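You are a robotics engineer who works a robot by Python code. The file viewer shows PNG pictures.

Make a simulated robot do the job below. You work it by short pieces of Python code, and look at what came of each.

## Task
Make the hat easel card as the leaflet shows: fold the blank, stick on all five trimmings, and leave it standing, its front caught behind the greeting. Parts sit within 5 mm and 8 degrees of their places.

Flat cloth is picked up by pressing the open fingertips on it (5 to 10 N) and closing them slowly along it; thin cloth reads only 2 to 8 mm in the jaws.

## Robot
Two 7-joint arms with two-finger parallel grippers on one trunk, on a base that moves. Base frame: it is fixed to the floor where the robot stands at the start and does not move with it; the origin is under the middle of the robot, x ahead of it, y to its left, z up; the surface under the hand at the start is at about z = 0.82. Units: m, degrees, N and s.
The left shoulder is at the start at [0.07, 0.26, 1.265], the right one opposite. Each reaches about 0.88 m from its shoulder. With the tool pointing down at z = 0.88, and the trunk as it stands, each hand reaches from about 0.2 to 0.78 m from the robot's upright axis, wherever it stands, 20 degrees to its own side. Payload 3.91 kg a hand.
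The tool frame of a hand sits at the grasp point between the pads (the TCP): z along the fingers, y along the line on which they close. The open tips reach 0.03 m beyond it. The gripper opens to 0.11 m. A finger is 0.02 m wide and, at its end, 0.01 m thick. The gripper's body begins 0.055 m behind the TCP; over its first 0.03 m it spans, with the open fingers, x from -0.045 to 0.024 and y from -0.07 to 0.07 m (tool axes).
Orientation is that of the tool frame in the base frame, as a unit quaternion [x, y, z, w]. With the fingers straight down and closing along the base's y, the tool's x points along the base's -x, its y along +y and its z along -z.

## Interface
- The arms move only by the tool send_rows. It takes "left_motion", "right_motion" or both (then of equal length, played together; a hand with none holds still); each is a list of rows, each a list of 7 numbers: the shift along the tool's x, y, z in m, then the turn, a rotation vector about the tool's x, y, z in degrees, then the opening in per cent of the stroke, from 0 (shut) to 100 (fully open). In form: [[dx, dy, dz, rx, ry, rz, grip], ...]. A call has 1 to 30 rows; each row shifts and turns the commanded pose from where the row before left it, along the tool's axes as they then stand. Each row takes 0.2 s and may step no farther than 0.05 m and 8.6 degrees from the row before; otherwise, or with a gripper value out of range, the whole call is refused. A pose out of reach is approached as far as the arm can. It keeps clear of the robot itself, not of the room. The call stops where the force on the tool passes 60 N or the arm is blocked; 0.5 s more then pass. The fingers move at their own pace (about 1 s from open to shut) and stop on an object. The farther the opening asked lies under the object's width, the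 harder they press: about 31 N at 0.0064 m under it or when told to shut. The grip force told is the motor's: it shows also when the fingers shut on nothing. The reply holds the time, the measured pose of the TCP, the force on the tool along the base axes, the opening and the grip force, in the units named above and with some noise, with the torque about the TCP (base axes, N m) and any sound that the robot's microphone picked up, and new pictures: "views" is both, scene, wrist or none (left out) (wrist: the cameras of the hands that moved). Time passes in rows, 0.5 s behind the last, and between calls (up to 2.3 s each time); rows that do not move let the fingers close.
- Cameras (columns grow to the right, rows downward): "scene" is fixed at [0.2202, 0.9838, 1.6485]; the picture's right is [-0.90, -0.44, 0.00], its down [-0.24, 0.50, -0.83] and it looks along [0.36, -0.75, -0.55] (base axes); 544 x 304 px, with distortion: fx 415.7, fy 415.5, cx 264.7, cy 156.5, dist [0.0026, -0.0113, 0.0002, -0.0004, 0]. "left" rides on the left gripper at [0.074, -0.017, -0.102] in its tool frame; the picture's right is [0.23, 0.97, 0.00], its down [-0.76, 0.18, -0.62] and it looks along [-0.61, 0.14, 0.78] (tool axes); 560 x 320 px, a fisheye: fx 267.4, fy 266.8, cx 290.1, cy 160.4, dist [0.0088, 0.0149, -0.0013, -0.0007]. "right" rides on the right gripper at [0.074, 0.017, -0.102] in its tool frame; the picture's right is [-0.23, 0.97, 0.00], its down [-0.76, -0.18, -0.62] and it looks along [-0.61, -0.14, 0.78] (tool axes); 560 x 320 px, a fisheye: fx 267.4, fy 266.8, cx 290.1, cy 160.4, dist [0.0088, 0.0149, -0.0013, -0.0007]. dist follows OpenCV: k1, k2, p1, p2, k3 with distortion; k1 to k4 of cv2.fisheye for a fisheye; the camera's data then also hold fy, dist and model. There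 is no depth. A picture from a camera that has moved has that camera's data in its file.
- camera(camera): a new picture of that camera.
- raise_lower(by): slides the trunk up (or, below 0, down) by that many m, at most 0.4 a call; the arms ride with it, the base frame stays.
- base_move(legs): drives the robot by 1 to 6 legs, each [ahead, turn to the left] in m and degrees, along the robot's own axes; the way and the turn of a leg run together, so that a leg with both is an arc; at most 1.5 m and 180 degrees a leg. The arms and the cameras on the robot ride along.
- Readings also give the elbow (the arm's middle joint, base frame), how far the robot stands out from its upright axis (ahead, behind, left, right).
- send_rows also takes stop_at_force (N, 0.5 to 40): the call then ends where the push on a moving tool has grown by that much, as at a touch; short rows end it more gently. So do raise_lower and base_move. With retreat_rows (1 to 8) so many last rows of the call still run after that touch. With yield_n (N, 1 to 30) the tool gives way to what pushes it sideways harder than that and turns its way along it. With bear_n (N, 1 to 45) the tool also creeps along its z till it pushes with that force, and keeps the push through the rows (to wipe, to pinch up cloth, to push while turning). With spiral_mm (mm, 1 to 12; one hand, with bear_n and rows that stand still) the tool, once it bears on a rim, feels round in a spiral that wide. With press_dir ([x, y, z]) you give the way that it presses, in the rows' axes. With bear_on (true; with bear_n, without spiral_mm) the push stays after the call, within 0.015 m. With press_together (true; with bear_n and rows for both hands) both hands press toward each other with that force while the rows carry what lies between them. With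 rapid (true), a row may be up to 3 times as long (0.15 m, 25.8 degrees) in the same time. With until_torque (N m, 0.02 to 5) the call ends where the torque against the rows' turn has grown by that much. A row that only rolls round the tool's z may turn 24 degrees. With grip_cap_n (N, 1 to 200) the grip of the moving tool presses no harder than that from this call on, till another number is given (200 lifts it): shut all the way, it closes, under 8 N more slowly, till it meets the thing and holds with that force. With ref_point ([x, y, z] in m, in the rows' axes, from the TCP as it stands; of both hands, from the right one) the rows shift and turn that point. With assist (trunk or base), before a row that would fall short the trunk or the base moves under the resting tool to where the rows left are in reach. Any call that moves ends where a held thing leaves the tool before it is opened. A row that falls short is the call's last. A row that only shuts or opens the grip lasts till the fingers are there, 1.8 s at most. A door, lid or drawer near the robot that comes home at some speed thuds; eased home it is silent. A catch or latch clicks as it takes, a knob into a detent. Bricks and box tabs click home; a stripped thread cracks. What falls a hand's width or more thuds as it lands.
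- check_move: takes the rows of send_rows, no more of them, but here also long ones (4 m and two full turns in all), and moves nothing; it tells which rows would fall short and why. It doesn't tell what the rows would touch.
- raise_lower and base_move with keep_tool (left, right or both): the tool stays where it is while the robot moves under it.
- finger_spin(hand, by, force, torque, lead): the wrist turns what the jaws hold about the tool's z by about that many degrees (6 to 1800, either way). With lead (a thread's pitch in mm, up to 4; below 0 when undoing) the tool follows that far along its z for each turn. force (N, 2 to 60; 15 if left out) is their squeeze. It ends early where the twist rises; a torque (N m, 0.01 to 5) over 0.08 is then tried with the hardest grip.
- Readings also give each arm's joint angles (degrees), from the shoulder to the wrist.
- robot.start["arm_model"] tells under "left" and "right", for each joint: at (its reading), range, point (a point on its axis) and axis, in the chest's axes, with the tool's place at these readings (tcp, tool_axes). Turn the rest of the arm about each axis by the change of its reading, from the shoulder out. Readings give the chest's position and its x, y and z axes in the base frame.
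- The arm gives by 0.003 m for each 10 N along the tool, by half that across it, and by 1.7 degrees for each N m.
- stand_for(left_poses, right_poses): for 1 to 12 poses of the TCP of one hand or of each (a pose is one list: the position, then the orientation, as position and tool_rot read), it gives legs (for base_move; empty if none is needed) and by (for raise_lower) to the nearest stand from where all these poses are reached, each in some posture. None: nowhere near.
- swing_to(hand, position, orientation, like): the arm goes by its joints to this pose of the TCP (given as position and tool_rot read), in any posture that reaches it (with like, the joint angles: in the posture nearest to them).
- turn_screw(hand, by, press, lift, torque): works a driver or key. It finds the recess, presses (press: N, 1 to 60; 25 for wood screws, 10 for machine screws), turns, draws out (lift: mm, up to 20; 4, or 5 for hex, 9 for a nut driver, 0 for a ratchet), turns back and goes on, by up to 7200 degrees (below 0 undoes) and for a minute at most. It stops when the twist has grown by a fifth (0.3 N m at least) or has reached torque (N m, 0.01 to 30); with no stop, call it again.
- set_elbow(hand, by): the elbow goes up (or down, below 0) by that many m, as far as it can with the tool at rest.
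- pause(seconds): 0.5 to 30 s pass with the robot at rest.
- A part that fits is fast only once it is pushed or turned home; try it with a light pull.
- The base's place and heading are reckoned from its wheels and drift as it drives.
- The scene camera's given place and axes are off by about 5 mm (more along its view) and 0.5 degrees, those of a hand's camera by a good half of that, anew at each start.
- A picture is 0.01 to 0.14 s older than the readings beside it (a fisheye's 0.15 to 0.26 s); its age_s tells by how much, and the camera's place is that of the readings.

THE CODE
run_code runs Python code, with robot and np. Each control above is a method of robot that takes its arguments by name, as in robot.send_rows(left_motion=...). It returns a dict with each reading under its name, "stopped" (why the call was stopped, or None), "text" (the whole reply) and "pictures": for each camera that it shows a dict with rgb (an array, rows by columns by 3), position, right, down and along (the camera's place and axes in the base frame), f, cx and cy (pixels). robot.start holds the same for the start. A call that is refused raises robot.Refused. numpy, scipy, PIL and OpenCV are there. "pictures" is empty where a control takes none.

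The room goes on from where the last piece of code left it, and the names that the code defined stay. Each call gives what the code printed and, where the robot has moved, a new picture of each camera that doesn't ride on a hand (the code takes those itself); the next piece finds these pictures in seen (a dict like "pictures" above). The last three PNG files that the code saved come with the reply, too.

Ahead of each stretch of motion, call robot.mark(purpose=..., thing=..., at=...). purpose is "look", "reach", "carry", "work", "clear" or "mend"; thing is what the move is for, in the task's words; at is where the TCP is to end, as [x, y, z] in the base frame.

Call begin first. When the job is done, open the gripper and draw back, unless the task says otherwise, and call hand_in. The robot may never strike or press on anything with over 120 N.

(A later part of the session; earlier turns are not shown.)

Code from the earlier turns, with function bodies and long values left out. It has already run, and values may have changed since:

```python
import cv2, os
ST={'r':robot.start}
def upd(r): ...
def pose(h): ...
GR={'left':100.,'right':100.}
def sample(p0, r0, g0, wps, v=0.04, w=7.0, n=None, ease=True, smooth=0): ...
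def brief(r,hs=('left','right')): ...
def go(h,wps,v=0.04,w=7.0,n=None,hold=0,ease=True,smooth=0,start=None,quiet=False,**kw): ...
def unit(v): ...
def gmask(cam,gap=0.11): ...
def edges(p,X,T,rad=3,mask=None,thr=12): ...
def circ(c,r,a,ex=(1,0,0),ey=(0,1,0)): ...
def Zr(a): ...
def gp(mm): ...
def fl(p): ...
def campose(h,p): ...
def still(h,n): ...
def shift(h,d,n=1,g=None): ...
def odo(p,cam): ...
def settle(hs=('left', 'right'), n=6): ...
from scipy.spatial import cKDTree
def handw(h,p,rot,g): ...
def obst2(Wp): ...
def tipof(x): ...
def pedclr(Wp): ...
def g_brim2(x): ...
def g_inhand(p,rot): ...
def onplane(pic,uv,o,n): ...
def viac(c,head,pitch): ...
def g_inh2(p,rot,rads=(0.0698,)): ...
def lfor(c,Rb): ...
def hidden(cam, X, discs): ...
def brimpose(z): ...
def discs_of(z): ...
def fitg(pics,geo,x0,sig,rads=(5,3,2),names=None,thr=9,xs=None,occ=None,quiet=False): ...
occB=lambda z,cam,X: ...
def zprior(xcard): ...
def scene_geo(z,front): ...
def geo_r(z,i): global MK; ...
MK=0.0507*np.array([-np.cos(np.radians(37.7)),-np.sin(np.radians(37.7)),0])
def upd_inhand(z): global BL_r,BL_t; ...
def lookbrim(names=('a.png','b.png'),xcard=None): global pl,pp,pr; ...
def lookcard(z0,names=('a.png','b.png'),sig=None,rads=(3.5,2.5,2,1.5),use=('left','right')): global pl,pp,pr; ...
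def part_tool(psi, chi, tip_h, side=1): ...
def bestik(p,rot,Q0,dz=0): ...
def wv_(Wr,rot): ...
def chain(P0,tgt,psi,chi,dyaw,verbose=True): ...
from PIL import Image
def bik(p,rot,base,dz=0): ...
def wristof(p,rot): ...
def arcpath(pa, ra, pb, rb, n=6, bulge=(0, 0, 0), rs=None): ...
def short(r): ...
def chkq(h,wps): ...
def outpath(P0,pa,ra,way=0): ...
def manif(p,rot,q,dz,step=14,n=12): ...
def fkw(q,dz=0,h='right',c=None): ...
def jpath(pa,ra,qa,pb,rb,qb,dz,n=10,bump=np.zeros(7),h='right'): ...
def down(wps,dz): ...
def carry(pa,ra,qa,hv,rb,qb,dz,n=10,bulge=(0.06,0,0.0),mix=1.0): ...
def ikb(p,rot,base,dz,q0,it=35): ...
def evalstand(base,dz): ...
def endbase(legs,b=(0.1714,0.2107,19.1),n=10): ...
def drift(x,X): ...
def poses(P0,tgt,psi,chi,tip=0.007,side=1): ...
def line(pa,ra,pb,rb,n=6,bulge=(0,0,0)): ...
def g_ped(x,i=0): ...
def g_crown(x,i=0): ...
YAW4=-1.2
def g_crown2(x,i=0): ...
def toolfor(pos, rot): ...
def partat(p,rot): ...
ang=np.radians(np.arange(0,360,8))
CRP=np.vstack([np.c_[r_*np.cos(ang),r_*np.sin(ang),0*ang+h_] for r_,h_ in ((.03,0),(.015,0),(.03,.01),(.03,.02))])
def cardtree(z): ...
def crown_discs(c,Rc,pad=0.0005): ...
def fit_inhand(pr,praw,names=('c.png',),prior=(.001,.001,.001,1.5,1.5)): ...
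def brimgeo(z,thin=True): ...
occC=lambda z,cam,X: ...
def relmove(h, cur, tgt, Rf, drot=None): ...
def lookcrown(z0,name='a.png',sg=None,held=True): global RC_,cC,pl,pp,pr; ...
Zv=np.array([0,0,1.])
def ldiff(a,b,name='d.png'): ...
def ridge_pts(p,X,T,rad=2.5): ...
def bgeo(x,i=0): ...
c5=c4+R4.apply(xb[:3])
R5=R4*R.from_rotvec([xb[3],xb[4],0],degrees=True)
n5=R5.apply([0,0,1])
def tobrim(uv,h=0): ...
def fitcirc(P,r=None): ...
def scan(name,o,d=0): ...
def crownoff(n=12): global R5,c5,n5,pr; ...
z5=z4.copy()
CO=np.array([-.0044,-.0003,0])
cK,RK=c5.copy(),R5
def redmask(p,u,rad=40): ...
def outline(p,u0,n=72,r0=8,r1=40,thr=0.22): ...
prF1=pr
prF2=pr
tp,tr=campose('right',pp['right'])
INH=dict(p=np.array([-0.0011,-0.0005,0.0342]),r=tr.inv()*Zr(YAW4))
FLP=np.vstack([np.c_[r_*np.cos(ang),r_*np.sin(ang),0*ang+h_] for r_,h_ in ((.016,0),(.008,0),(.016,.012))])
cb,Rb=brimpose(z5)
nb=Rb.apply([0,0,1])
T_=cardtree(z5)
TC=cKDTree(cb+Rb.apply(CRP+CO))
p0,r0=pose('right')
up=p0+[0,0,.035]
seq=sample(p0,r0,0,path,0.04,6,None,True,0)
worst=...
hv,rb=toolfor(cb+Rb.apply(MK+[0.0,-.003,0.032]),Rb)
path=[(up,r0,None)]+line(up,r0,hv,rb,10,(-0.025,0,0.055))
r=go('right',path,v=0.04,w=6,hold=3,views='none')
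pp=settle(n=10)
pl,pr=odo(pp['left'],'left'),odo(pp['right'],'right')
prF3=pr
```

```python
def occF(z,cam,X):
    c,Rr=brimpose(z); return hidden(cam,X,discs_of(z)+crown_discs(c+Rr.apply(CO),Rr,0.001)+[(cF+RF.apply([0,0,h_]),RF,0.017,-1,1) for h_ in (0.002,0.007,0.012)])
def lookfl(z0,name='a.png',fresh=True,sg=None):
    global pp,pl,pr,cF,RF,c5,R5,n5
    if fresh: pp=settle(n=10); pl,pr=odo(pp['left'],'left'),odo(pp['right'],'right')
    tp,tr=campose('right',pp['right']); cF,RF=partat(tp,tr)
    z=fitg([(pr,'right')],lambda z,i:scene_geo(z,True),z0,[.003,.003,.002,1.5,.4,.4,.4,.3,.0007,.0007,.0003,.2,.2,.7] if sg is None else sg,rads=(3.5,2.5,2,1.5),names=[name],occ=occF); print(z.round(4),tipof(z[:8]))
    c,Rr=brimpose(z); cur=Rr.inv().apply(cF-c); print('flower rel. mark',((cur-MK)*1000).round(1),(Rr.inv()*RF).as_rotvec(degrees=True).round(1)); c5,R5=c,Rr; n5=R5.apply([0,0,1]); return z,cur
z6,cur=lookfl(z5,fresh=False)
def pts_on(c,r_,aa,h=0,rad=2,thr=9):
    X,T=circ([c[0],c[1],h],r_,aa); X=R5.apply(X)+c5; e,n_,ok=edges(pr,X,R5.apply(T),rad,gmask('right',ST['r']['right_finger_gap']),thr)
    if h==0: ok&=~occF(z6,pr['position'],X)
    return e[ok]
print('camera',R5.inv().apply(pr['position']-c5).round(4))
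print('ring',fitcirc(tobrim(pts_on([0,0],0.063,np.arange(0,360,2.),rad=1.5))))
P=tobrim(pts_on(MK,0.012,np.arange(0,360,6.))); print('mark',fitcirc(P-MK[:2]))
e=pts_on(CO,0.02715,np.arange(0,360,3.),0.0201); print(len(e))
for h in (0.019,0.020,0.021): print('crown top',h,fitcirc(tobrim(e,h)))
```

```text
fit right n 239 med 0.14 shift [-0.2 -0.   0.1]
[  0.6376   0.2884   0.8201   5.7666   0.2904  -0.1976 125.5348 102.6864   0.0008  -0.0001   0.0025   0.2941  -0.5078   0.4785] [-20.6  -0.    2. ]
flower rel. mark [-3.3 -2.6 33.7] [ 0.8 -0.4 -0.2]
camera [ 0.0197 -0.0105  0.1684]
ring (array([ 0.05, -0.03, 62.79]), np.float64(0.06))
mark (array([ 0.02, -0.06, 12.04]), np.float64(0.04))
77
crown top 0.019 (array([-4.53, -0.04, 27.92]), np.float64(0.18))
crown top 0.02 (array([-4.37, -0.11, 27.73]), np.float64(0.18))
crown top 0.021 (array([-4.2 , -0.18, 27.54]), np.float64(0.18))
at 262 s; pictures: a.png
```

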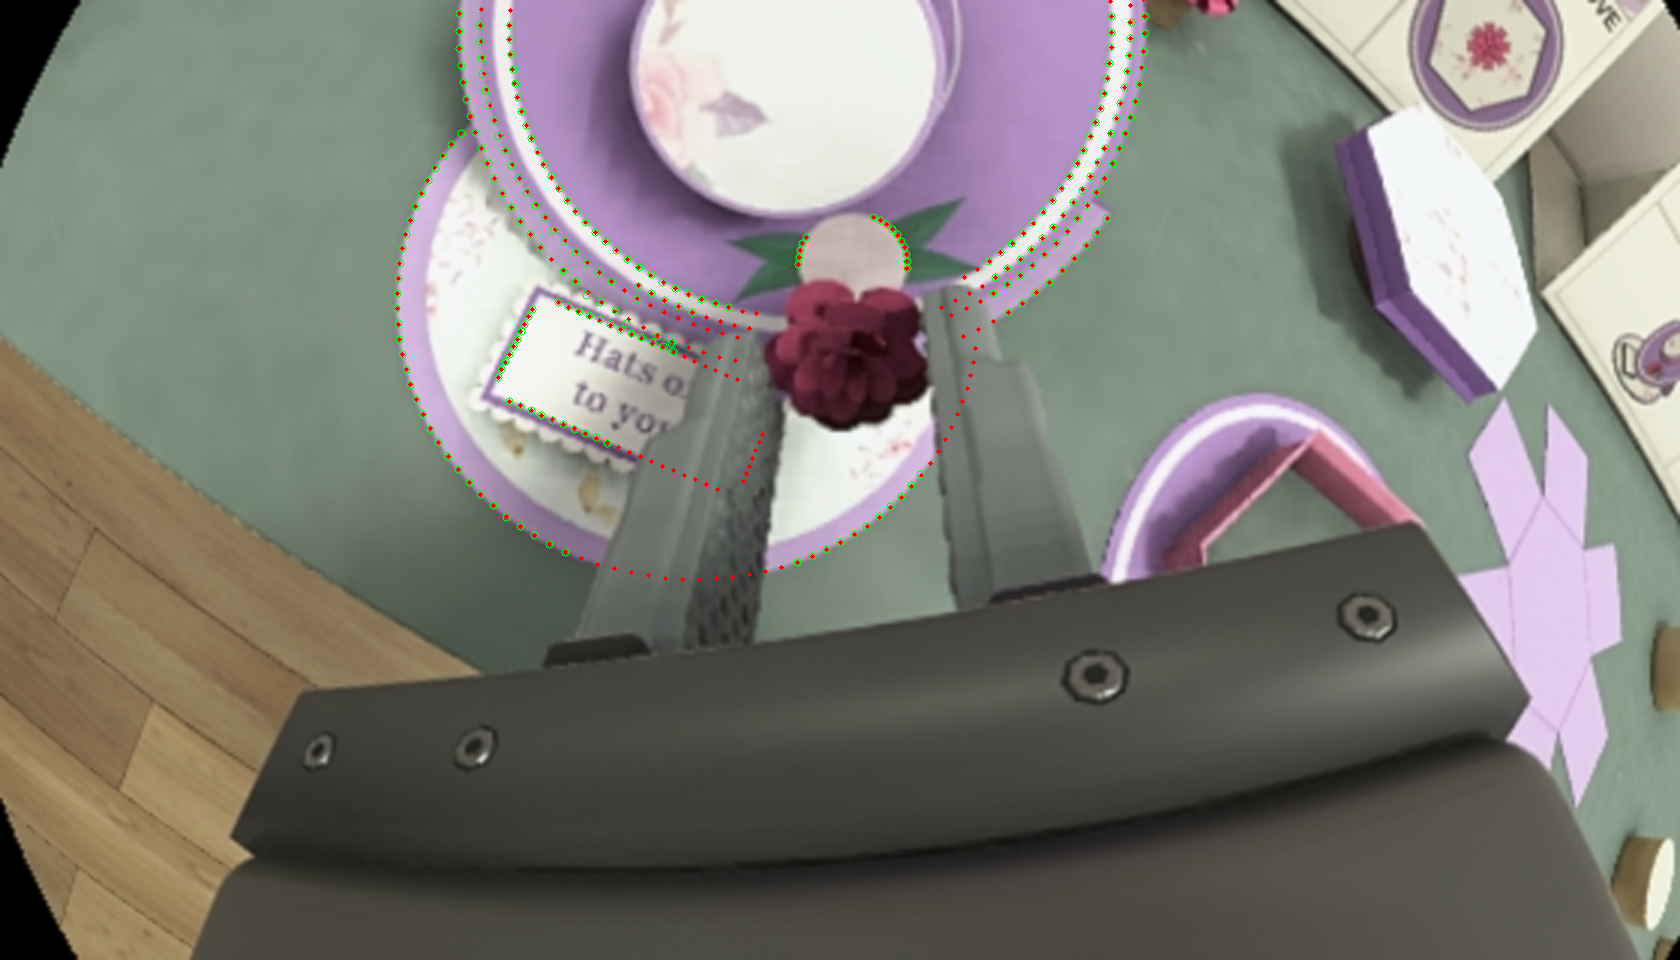

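```python
c6,R6_=brimpose(z6); U=Zr(z6[3]).apply([1,0,0]); Vv=Zr(z6[3]).apply([0,1,0])
p1,r1=relmove('right',cur,MK+[0.001,-.002,0.020],R6_,[-0.5,0.3,0.1]); p2,r2=relmove('right',cur,MK+[0.002,-.0013,0.0035],R6_,[-0.5,0.3,0.1])
r=go('right',[(p1,r1,None),(p2,r2,None)],v=0.007,w=3,hold=3,views='none'); print(r.get('right_mean force'))
z7,cur=lookfl(z6); plA=pl
```

```text
t 263.7 stopped: None
  right p [0.6155, 0.2513, 0.8773] z [ 0.761  0.106 -0.64 ] F [-0.1, 0.5, -0.5] T [0.03, 0.0, 0.01] gap 0.0285 gf 7.2 q [81.6, -0.8, -125.6, 53.2, -64.0, -36.5, -28.2]
  > right joints allow a turn about the tool's z of: [360.0, -150.0]
[0.16, -0.14, -0.15]
fit right n 208 med 0.13 shift [0.1 0.1 0.1]
[  0.6369   0.2878   0.8198   5.6912  -0.0104  -0.4053 125.3749 102.4997   0.001   -0.0001   0.0026   0.3375  -0.4726   0.482 ] [-20.8  -0.    2.4]
flower rel. mark [ 0.3 -2.2  3.8] [ 0.4 -0.5 -0.4]
at 264 s; pictures: scene, a.png
```

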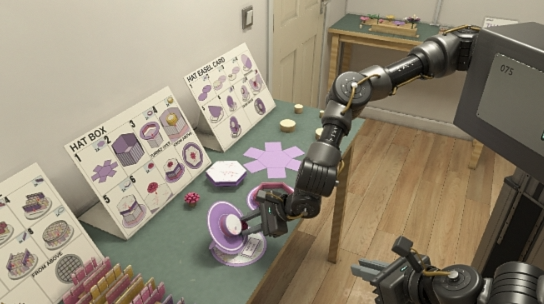

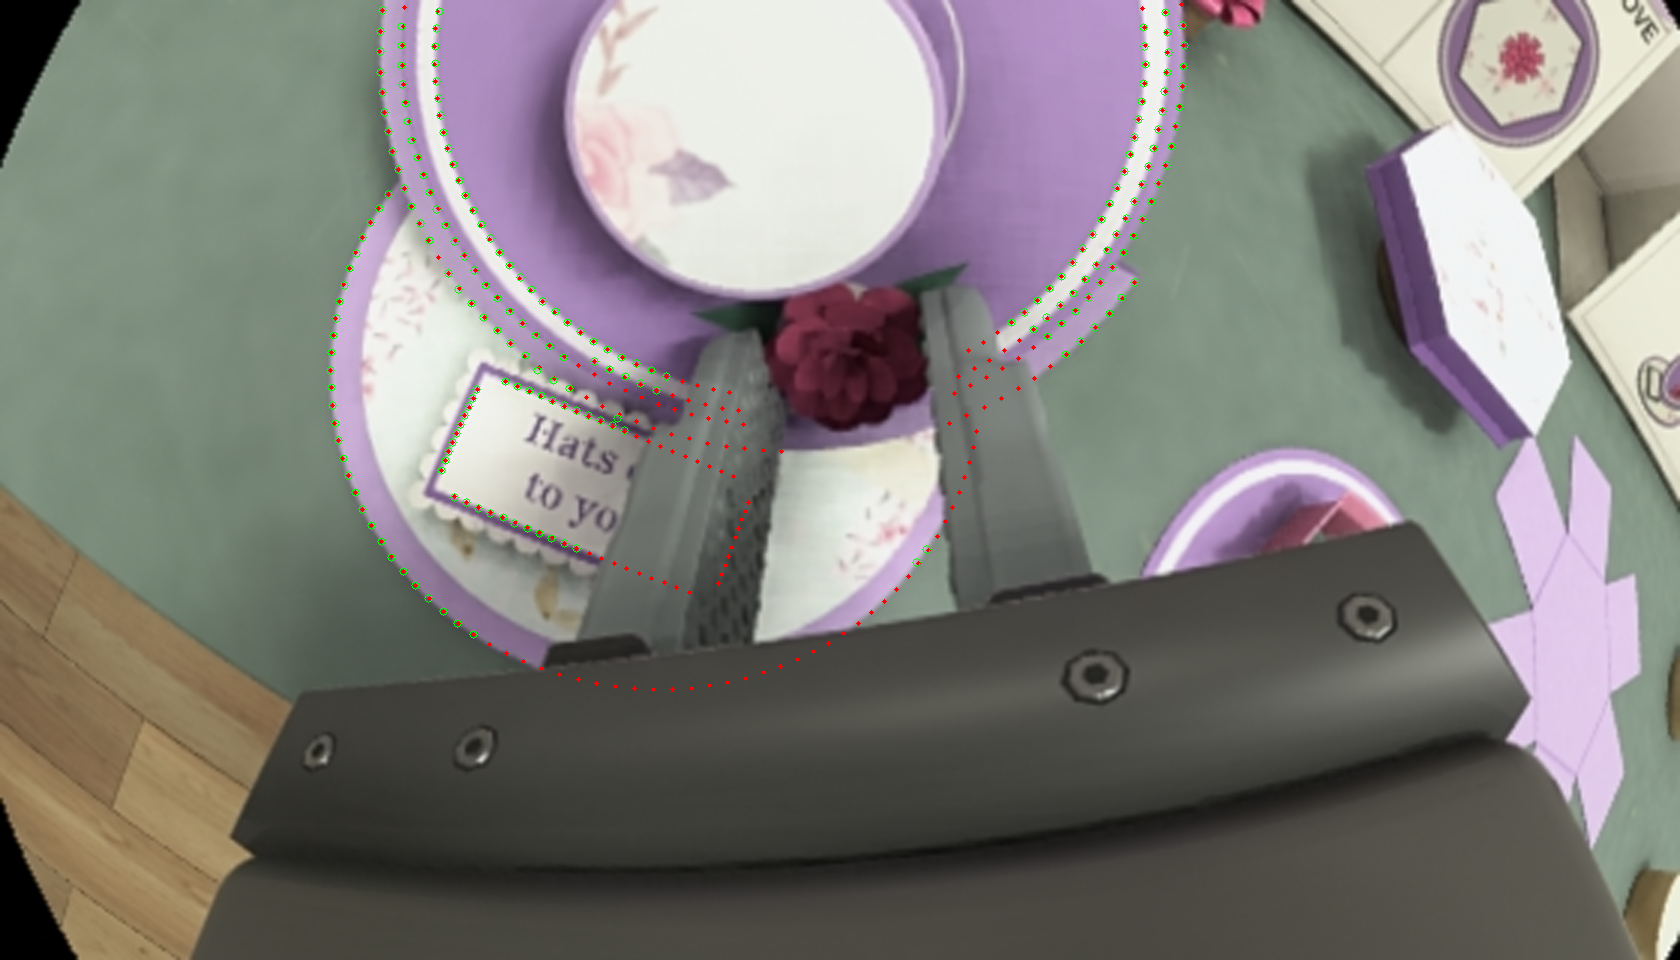

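```python
c7,R7_=brimpose(z7); dQ=unit(np.sin(np.radians(35))*U-np.cos(np.radians(35))*Zv)
rows=shift('right',R7_.apply([0.0018,0.0009,-0.0019]),2)+shift('right',dQ*0.005,20)
r=upd(robot.send_rows(right_motion=rows,stop_at_force=2.5,views='none')); brief(r,('right',))
z8,cur=lookfl(z7); ldiff(plA,pl)
```

```text
t 268.4 stopped: None
  right p [0.6196, 0.2516, 0.8747] z [ 0.761  0.106 -0.64 ] F [0.0, 0.5, 0.4] T [0.0, -0.01, -0.01] gap 0.0286 gf 6.5 q [81.2, -0.8, -125.9, 52.1, -63.0, -36.3, -29.2]
  > right joints allow a turn about the tool's z of: [360.0, -150.0]
fit right n 206 med 0.14 shift [-0.  -0.1  0. ]
[  0.6373   0.2884   0.8197   5.5624  -0.0934  -0.5627 125.365  102.4219   0.001   -0.0002   0.0026   0.3552  -0.4609   0.4833] [-20.9  -0.    2.5]
flower rel. mark [ 1.1 -2.9 -0.8] [ 0.5 -0.9 -0.6]
at 268 s; pictures: scene, a.png, d.png
```

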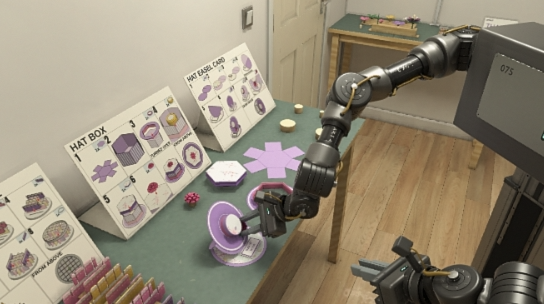

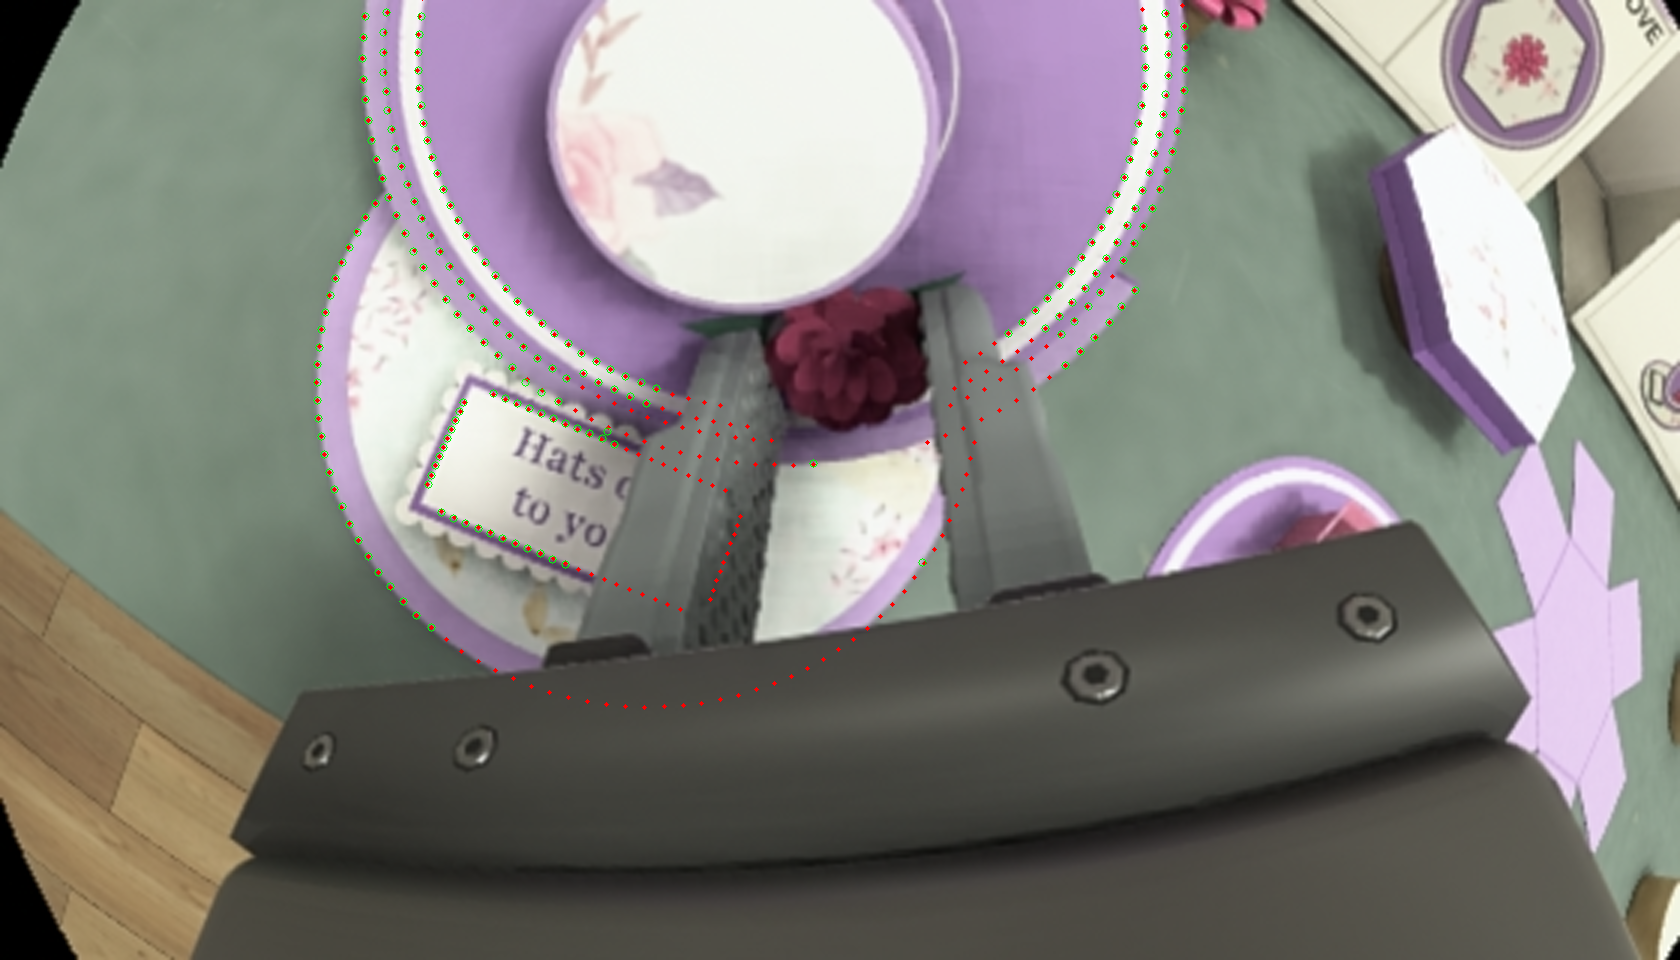

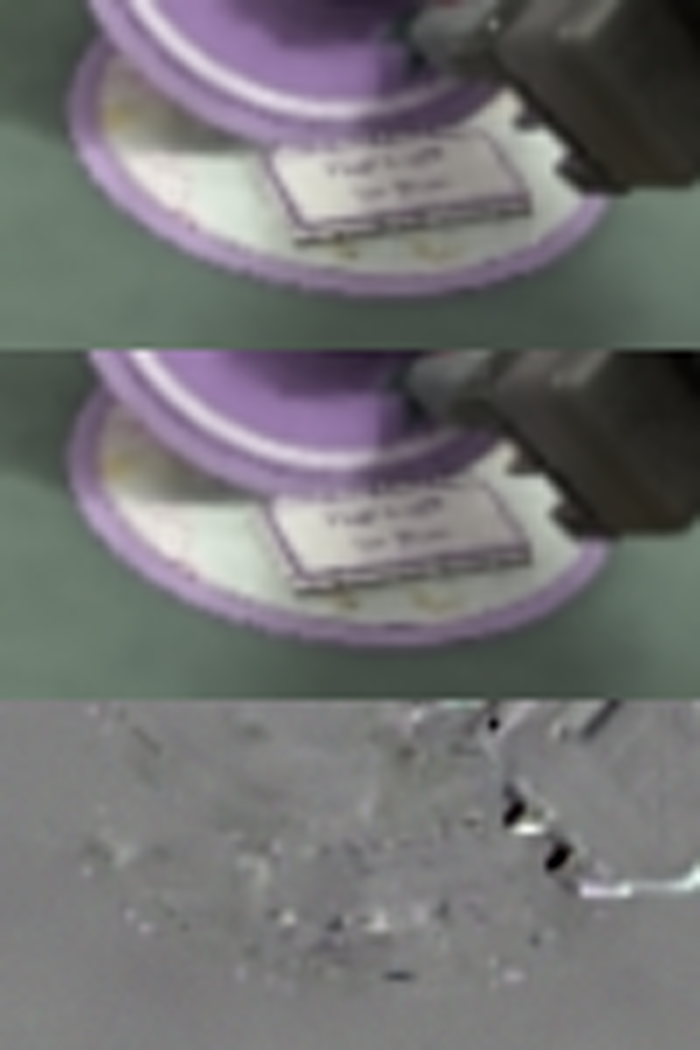

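```python
rows=shift('right',Vv*0.0018+dQ*0.0004,2)+shift('right',dQ*0.0036,12)
r=upd(robot.send_rows(right_motion=rows,stop_at_force=2.5,views='none')); brief(r,('right',))
z9,cur=lookfl(z6*0.5+z8*0.5); ldiff(plA,pl)
```

```text
t 269.9 stopped: stopped in row 5 (right hand): the force on the tool changed by as much as was asked; the commanded pose now lies on the row's line, as far along as the tool got
  right p [0.6184, 0.2528, 0.8741] z [ 0.763  0.105 -0.638] F [0.9, -0.3, 0.1] T [-0.01, -0.02, -0.01] gap 0.0286 gf 7.0 q [80.3, -0.5, -123.8, 50.9, -62.7, -37.7, -31.4]
  > right joints allow a turn about the tool's z of: [360.0, -150.0]
  > stopped in row 5 (right hand): the force on the tool changed by as much as was asked; the commanded pose now lies on the row's line, as far along as the tool got
fit right n 205 med 0.11 shift [ 0.1  0.1 -0.2]
[  0.6369   0.2877   0.8207   5.8851  -0.0715  -0.5209 125.4122 102.416    0.0008  -0.0002   0.0026   0.342   -0.4605   0.4827] [-20.9  -0.    2.4]
flower rel. mark [-0.2 -0.7 -1.5] [ 0.4 -0.8 -0.6]
at 270 s; pictures: scene, a.png, d.png
```

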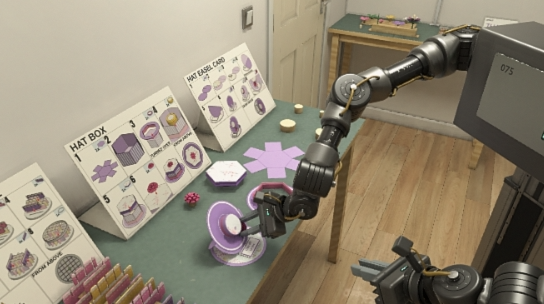

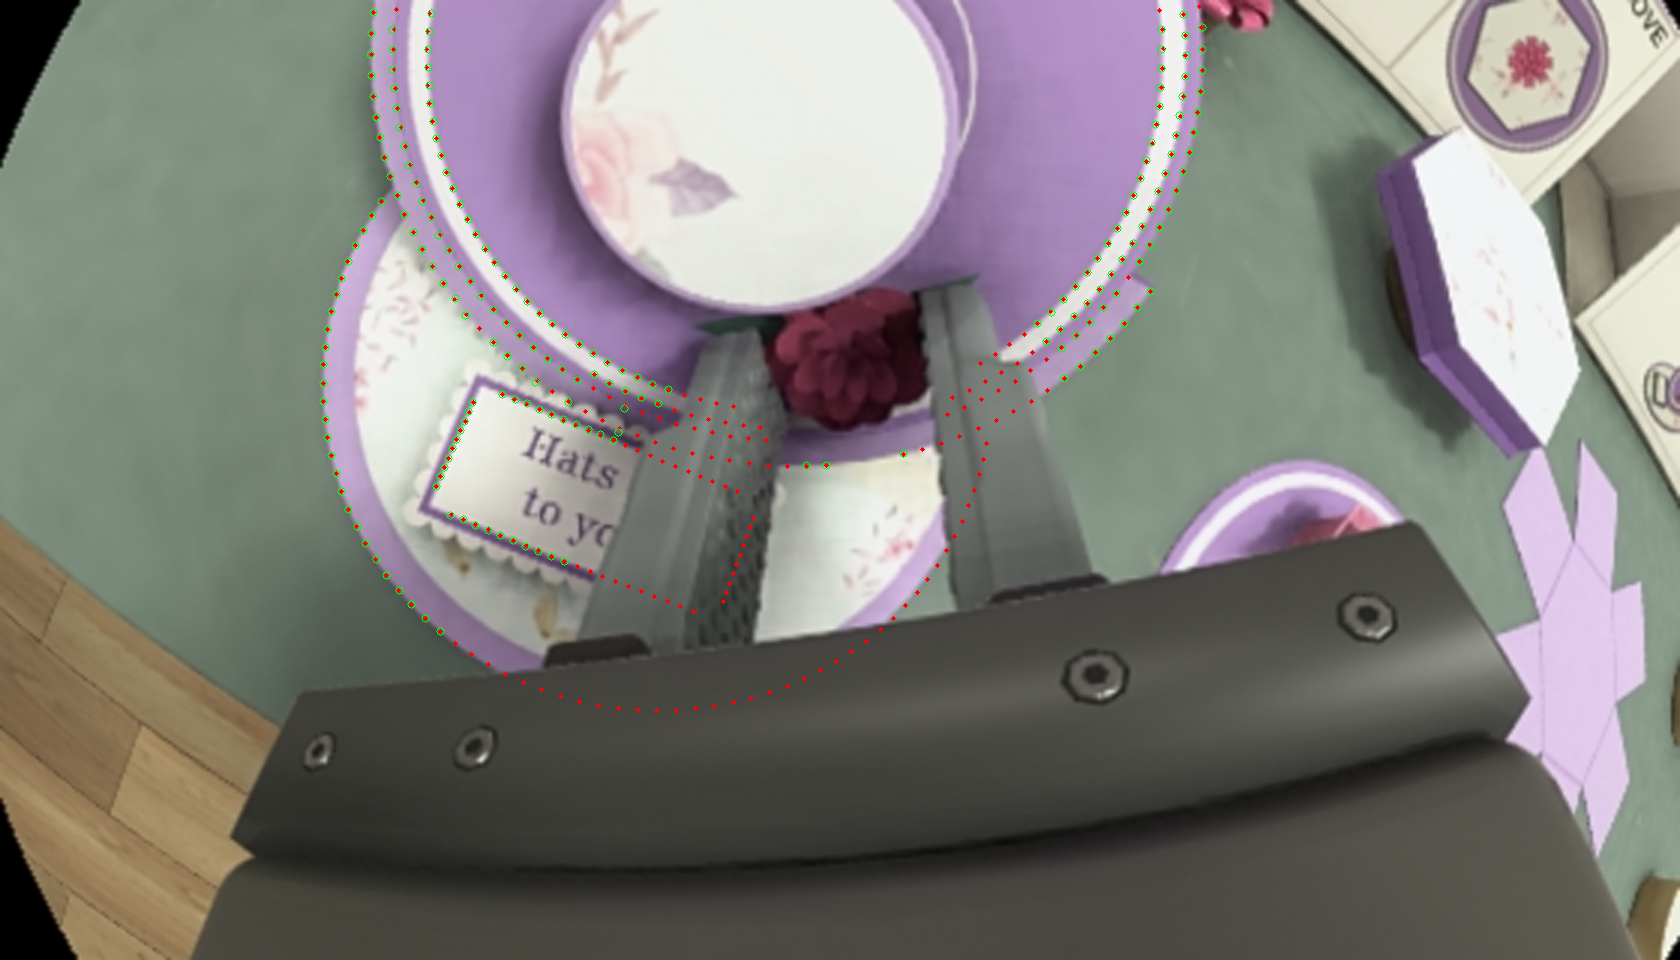

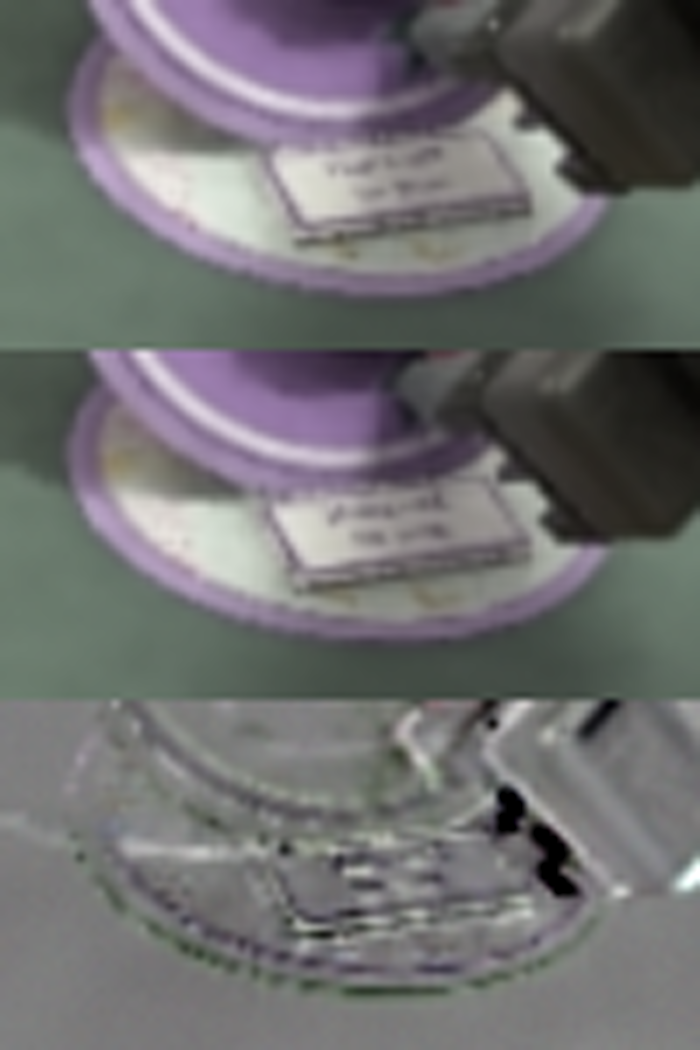

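```python
robot.mark(purpose='work',thing='flower',at=fl((pose('right')[0]+U*0.002-Zv*0.001).round(3)))
rows=shift('right',U*0.0036-Zv*0.0030,12)+still('right',8)
r=upd(robot.send_rows(right_motion=rows,stop_at_force=8,views='none')); brief(r,('right',)); print(r.get('right_mean force'))
z10,cur=lookfl(z6*0.3+z9*0.7); ldiff(plA,pl); plC=pl
```

```text
t 274.1 stopped: None
  right p [0.6225, 0.2556, 0.8736] z [ 0.763  0.108 -0.637] F [-1.6, 0.7, 5.9] T [0.02, -0.12, 0.04] gap 0.0286 gf 6.9 q [80.0, -0.6, -124.0, 49.9, -61.9, -37.4, -32.2]
  > right joints allow a turn about the tool's z of: [360.0, -150.0]
[-1.1, -0.21, 4.87]
fit right n 117 med 0.48 shift [-0.1 -0.1  0.2]
[  0.6383   0.2889   0.8198   4.7589   0.2447  -0.2374 125.7196 102.2069   0.0001  -0.0002   0.0026   0.3253  -0.4227   0.4824] [-21.1  -0.    2.1]
flower rel. mark [ 3.5  0.1 -3.6] [ 1.1 -0.6  0.3]
at 274 s; pictures: scene, a.png, d.png
```

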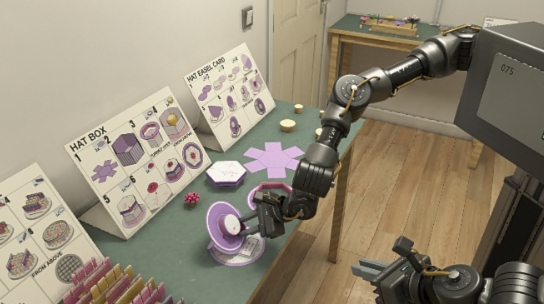

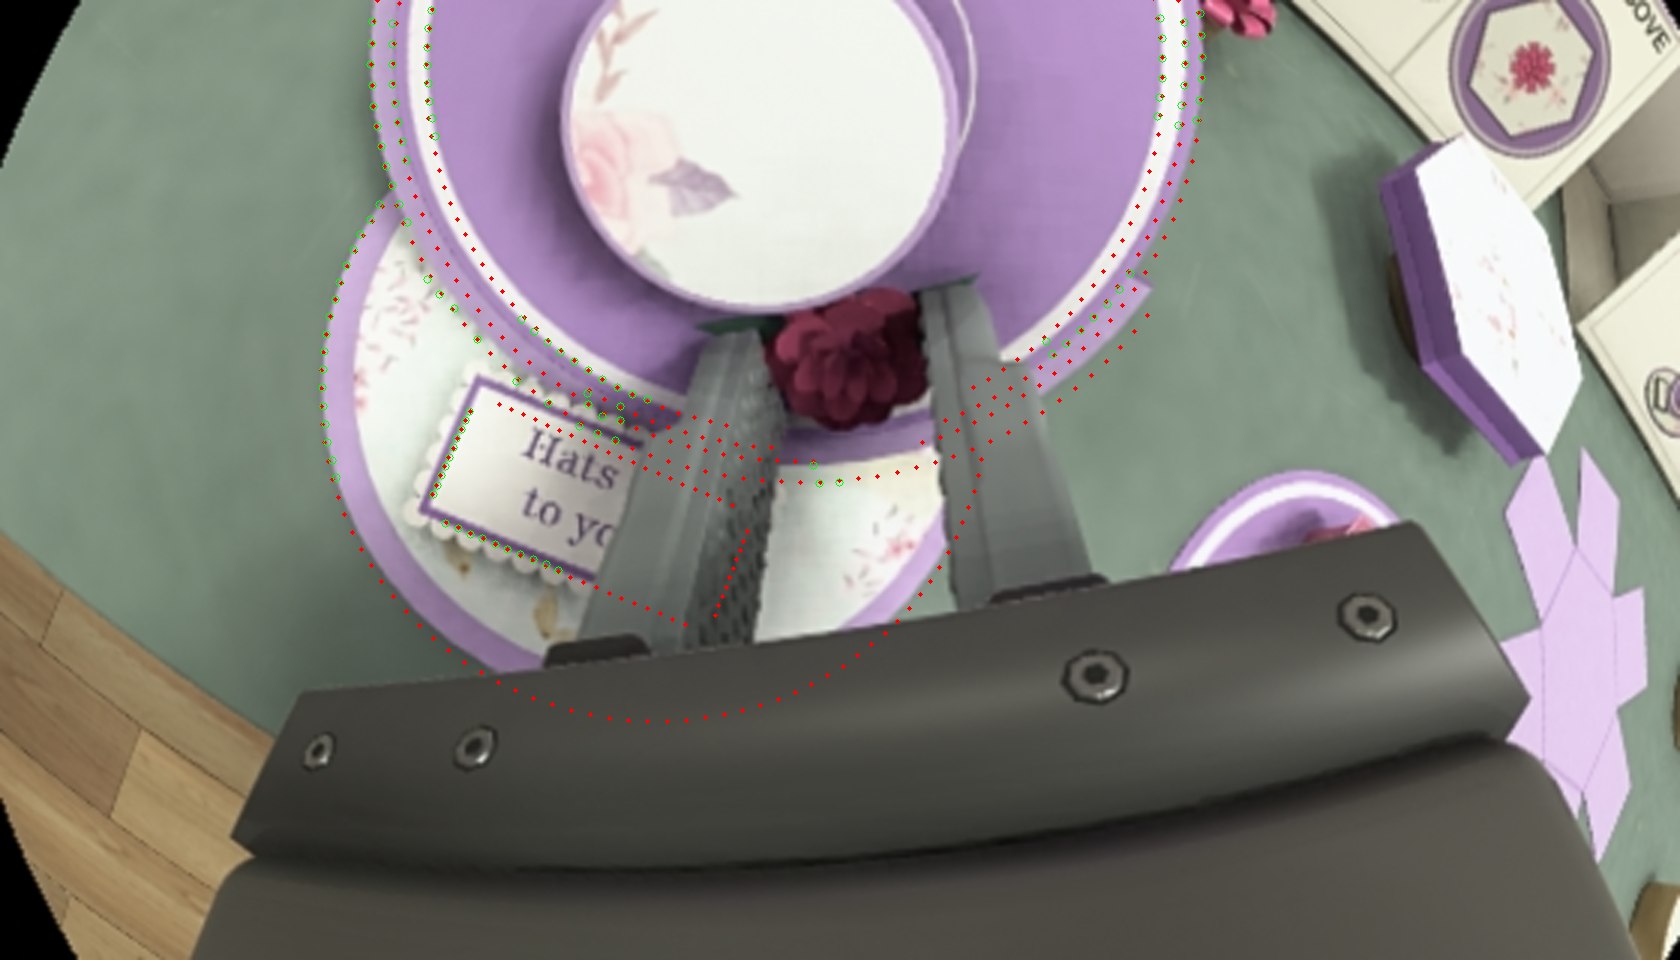

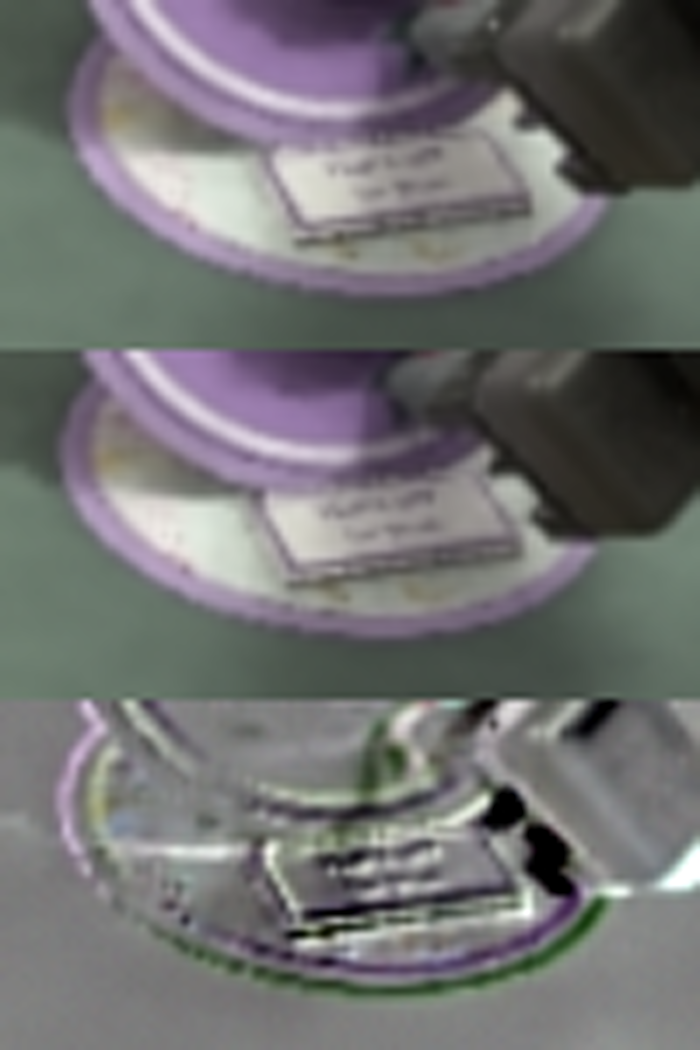

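```python
prP=pr
r=upd(robot.send_rows(right_motion=shift('right',-U*0.0007+Zv*0.0012,1)+shift('right',-U*0.0032+Zv*0.0003,3)+still('right',3),views='none')); brief(r,('right',)); print(r.get('right_mean force'))
z11,cur=lookfl(z6*0.3+z9*0.7); ldiff(plC,pl)
A=prP['rgb'][0:220,100:420].astype(int); B=pr['rgb'][0:220,100:420].astype(int)
Image.fromarray(cv2.resize(np.clip(128+(B-A)*2,0,255).astype(np.uint8),None,fx=4,fy=4,interpolation=cv2.INTER_CUBIC)).save('b.png')
```

```text
t 275.6 stopped: None
  right p [0.6197, 0.2538, 0.8743] z [ 0.765  0.109 -0.635] F [1.0, -0.1, 1.8] T [0.01, -0.05, 0.01] gap 0.0286 gf 6.7 q [80.2, -0.4, -123.7, 51.1, -62.8, -38.0, -31.3]
  > right joints allow a turn about the tool's z of: [360.0, -150.0]
[0.55, 0.36, 3.09]
fit right n 207 med 0.12 shift [-0.1 -0.1 -0.2]
[  0.638    0.2885   0.8213   5.7845   0.0374  -0.5892 125.5416 102.2581   0.0008  -0.0002   0.0026   0.3444  -0.4533   0.4831] [-21.   -0.    2.3]
flower rel. mark [-0.2 -0.6 -1.7] [ 0.4 -1.  -0.5]
at 276 s; pictures: scene, a.png, d.png, b.png
```

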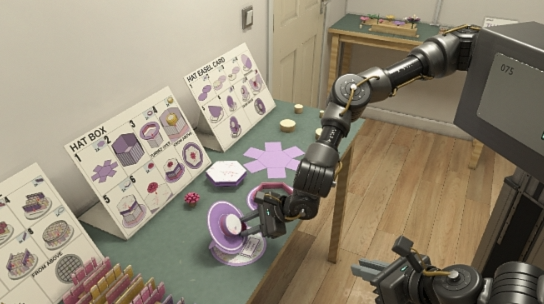

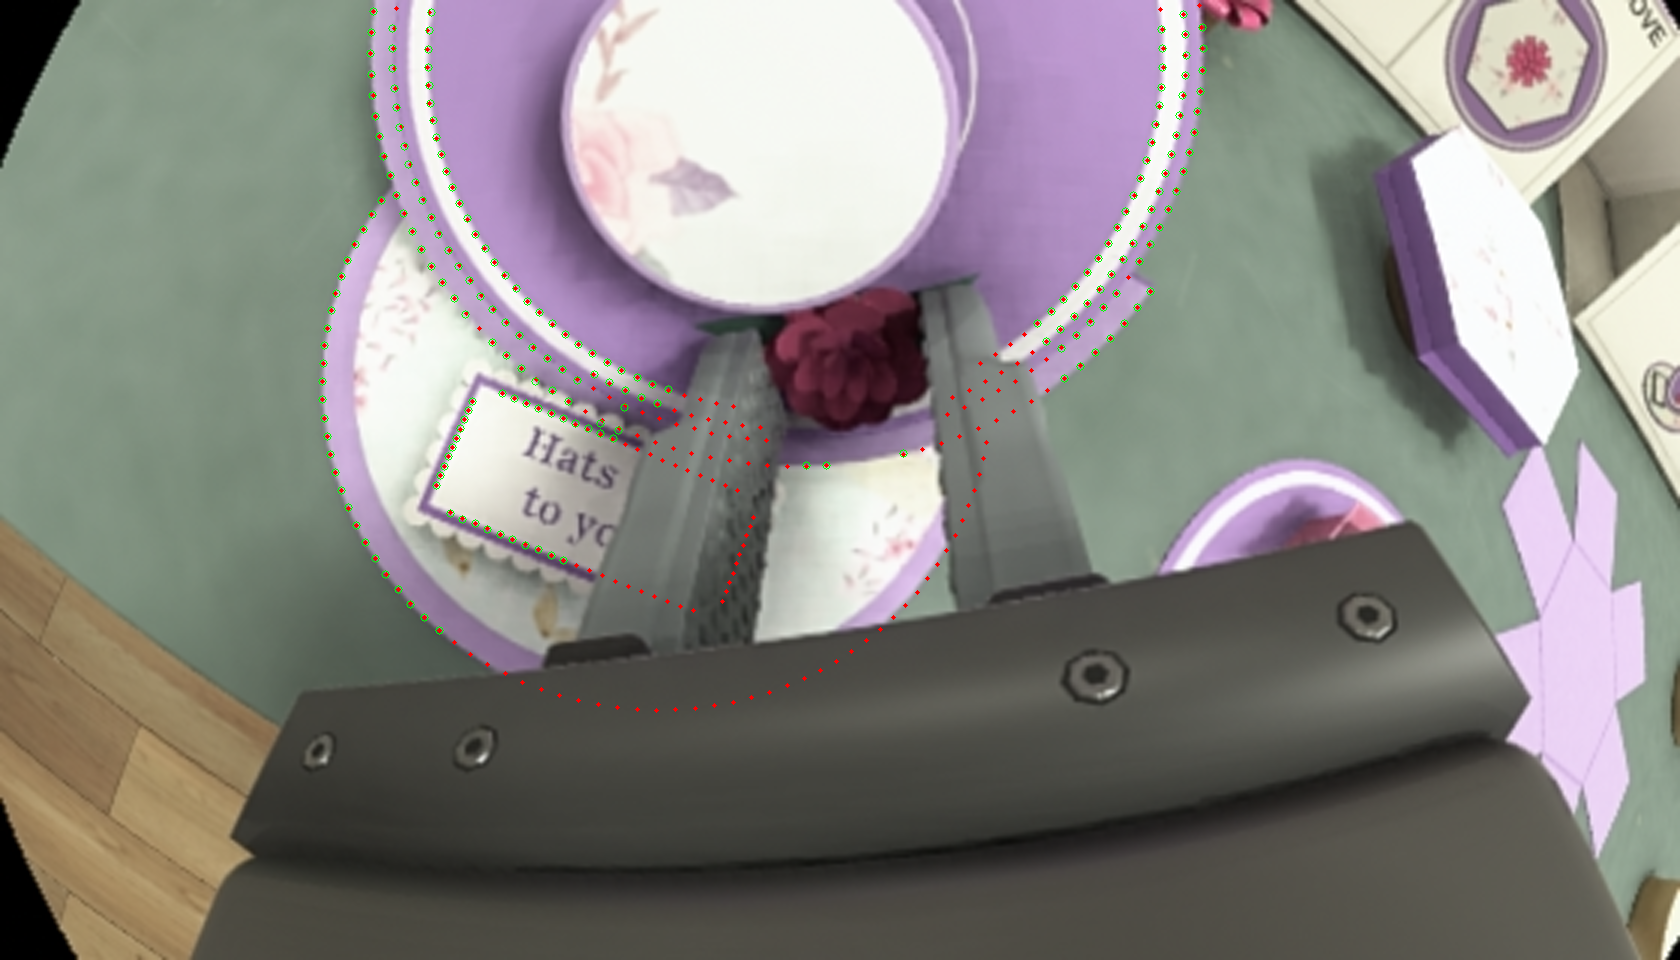

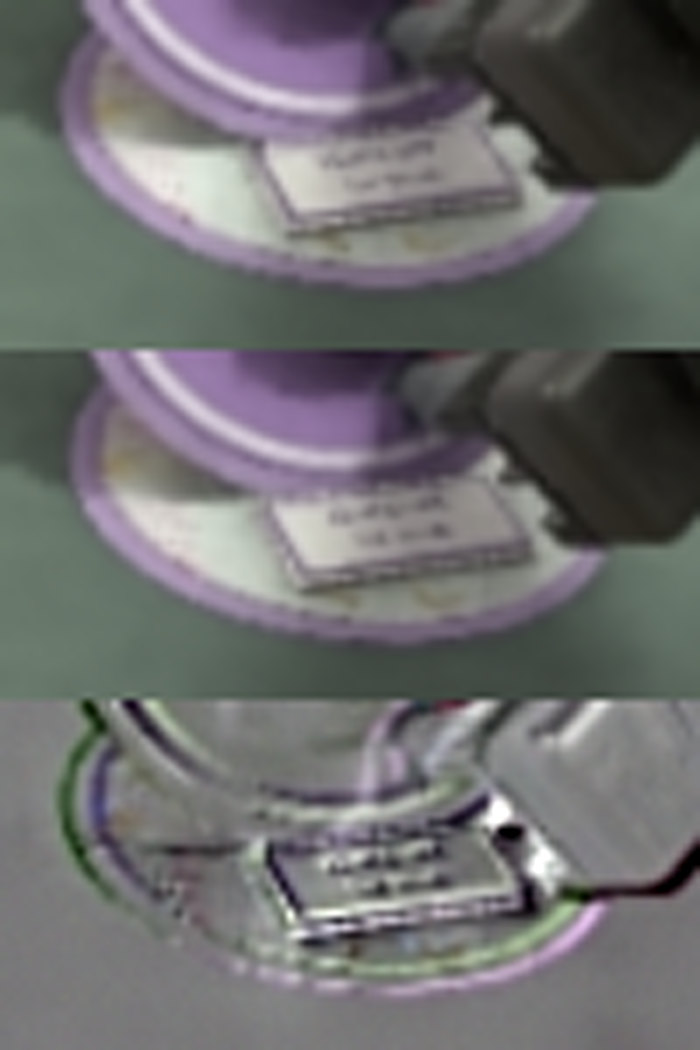

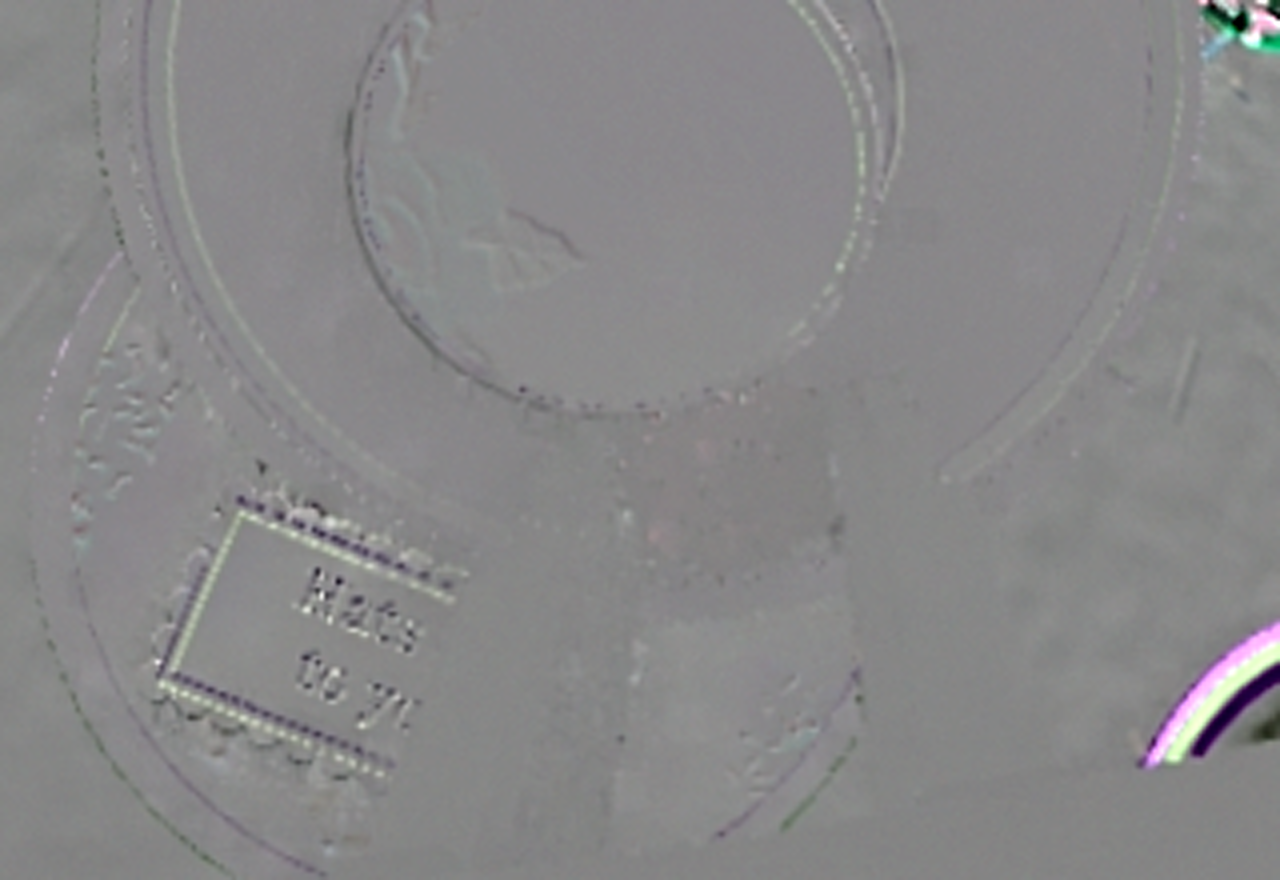

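```python
c11,R11_=brimpose(z11); nb=R11_.apply([0,0,1]); p0,r0=pose('right')
fin=c11+R11_.apply([-0.012,-0.012,0.135]); rfin=R11_*part_tool(8,22,0)[1]
print(chkq('right',[(p0+nb*.04,r0,None),(fin,rfin,None)])['text'],fin)
robot.mark(purpose='clear',thing='flower',at=fl(fin.round(3)))
r=upd(robot.send_rows(right_motion=shift('right',Zv*0.0009,1)+[[0,0,0,0,0,0,gp(38)]],views='none')); GR['right']=gp(38); brief(r,('right',))
assert r['right_finger_gap']>0.035
p0,r0=pose('right')
r=go('right',[(p0+nb*0.012,r0,gp(38)),(p0+nb*0.035,r0,gp(42)),(fin,rfin,gp(100))],v=0.018,w=5,hold=4,views='none',grip_cap_n=200)
pp=settle(n=16); pl,pr=odo(pp['left'],'left'),odo(pp['right'],'right')
Image.fromarray(cv2.resize(pr['rgb'],None,fx=3,fy=3,interpolation=cv2.INTER_CUBIC)).save('right.png'); ldiff(plA,pl)
```

```text
every row is in reach [0.55988233 0.26885209 0.96368939]
t 276.3 stopped: None
  right p [0.6182, 0.2541, 0.8714] z [ 0.764  0.106 -0.637] F [-0.1, 0.7, 0.0] T [0.02, 0.03, -0.01] gap 0.0385 gf 0.0 q [80.1, -0.6, -123.7, 50.8, -62.8, -37.9, -31.3]
  > right joints allow a turn about the tool's z of: [360.0, -150.0]
t 278.8 stopped: None
  right p [0.5619, 0.2676, 0.9666] z [ 0.813  0.138 -0.565] F [0.0, 0.1, -0.3] T [0.0, 0.0, -0.02] gap 0.1005 gf 0.1 q [88.3, -4.3, -120.4, 64.8, -82.1, -41.6, 4.0]
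  > right joints allow a turn about the tool's z of: [170.0, -190.0]
at 279 s; pictures: scene, right.png, d.png
```

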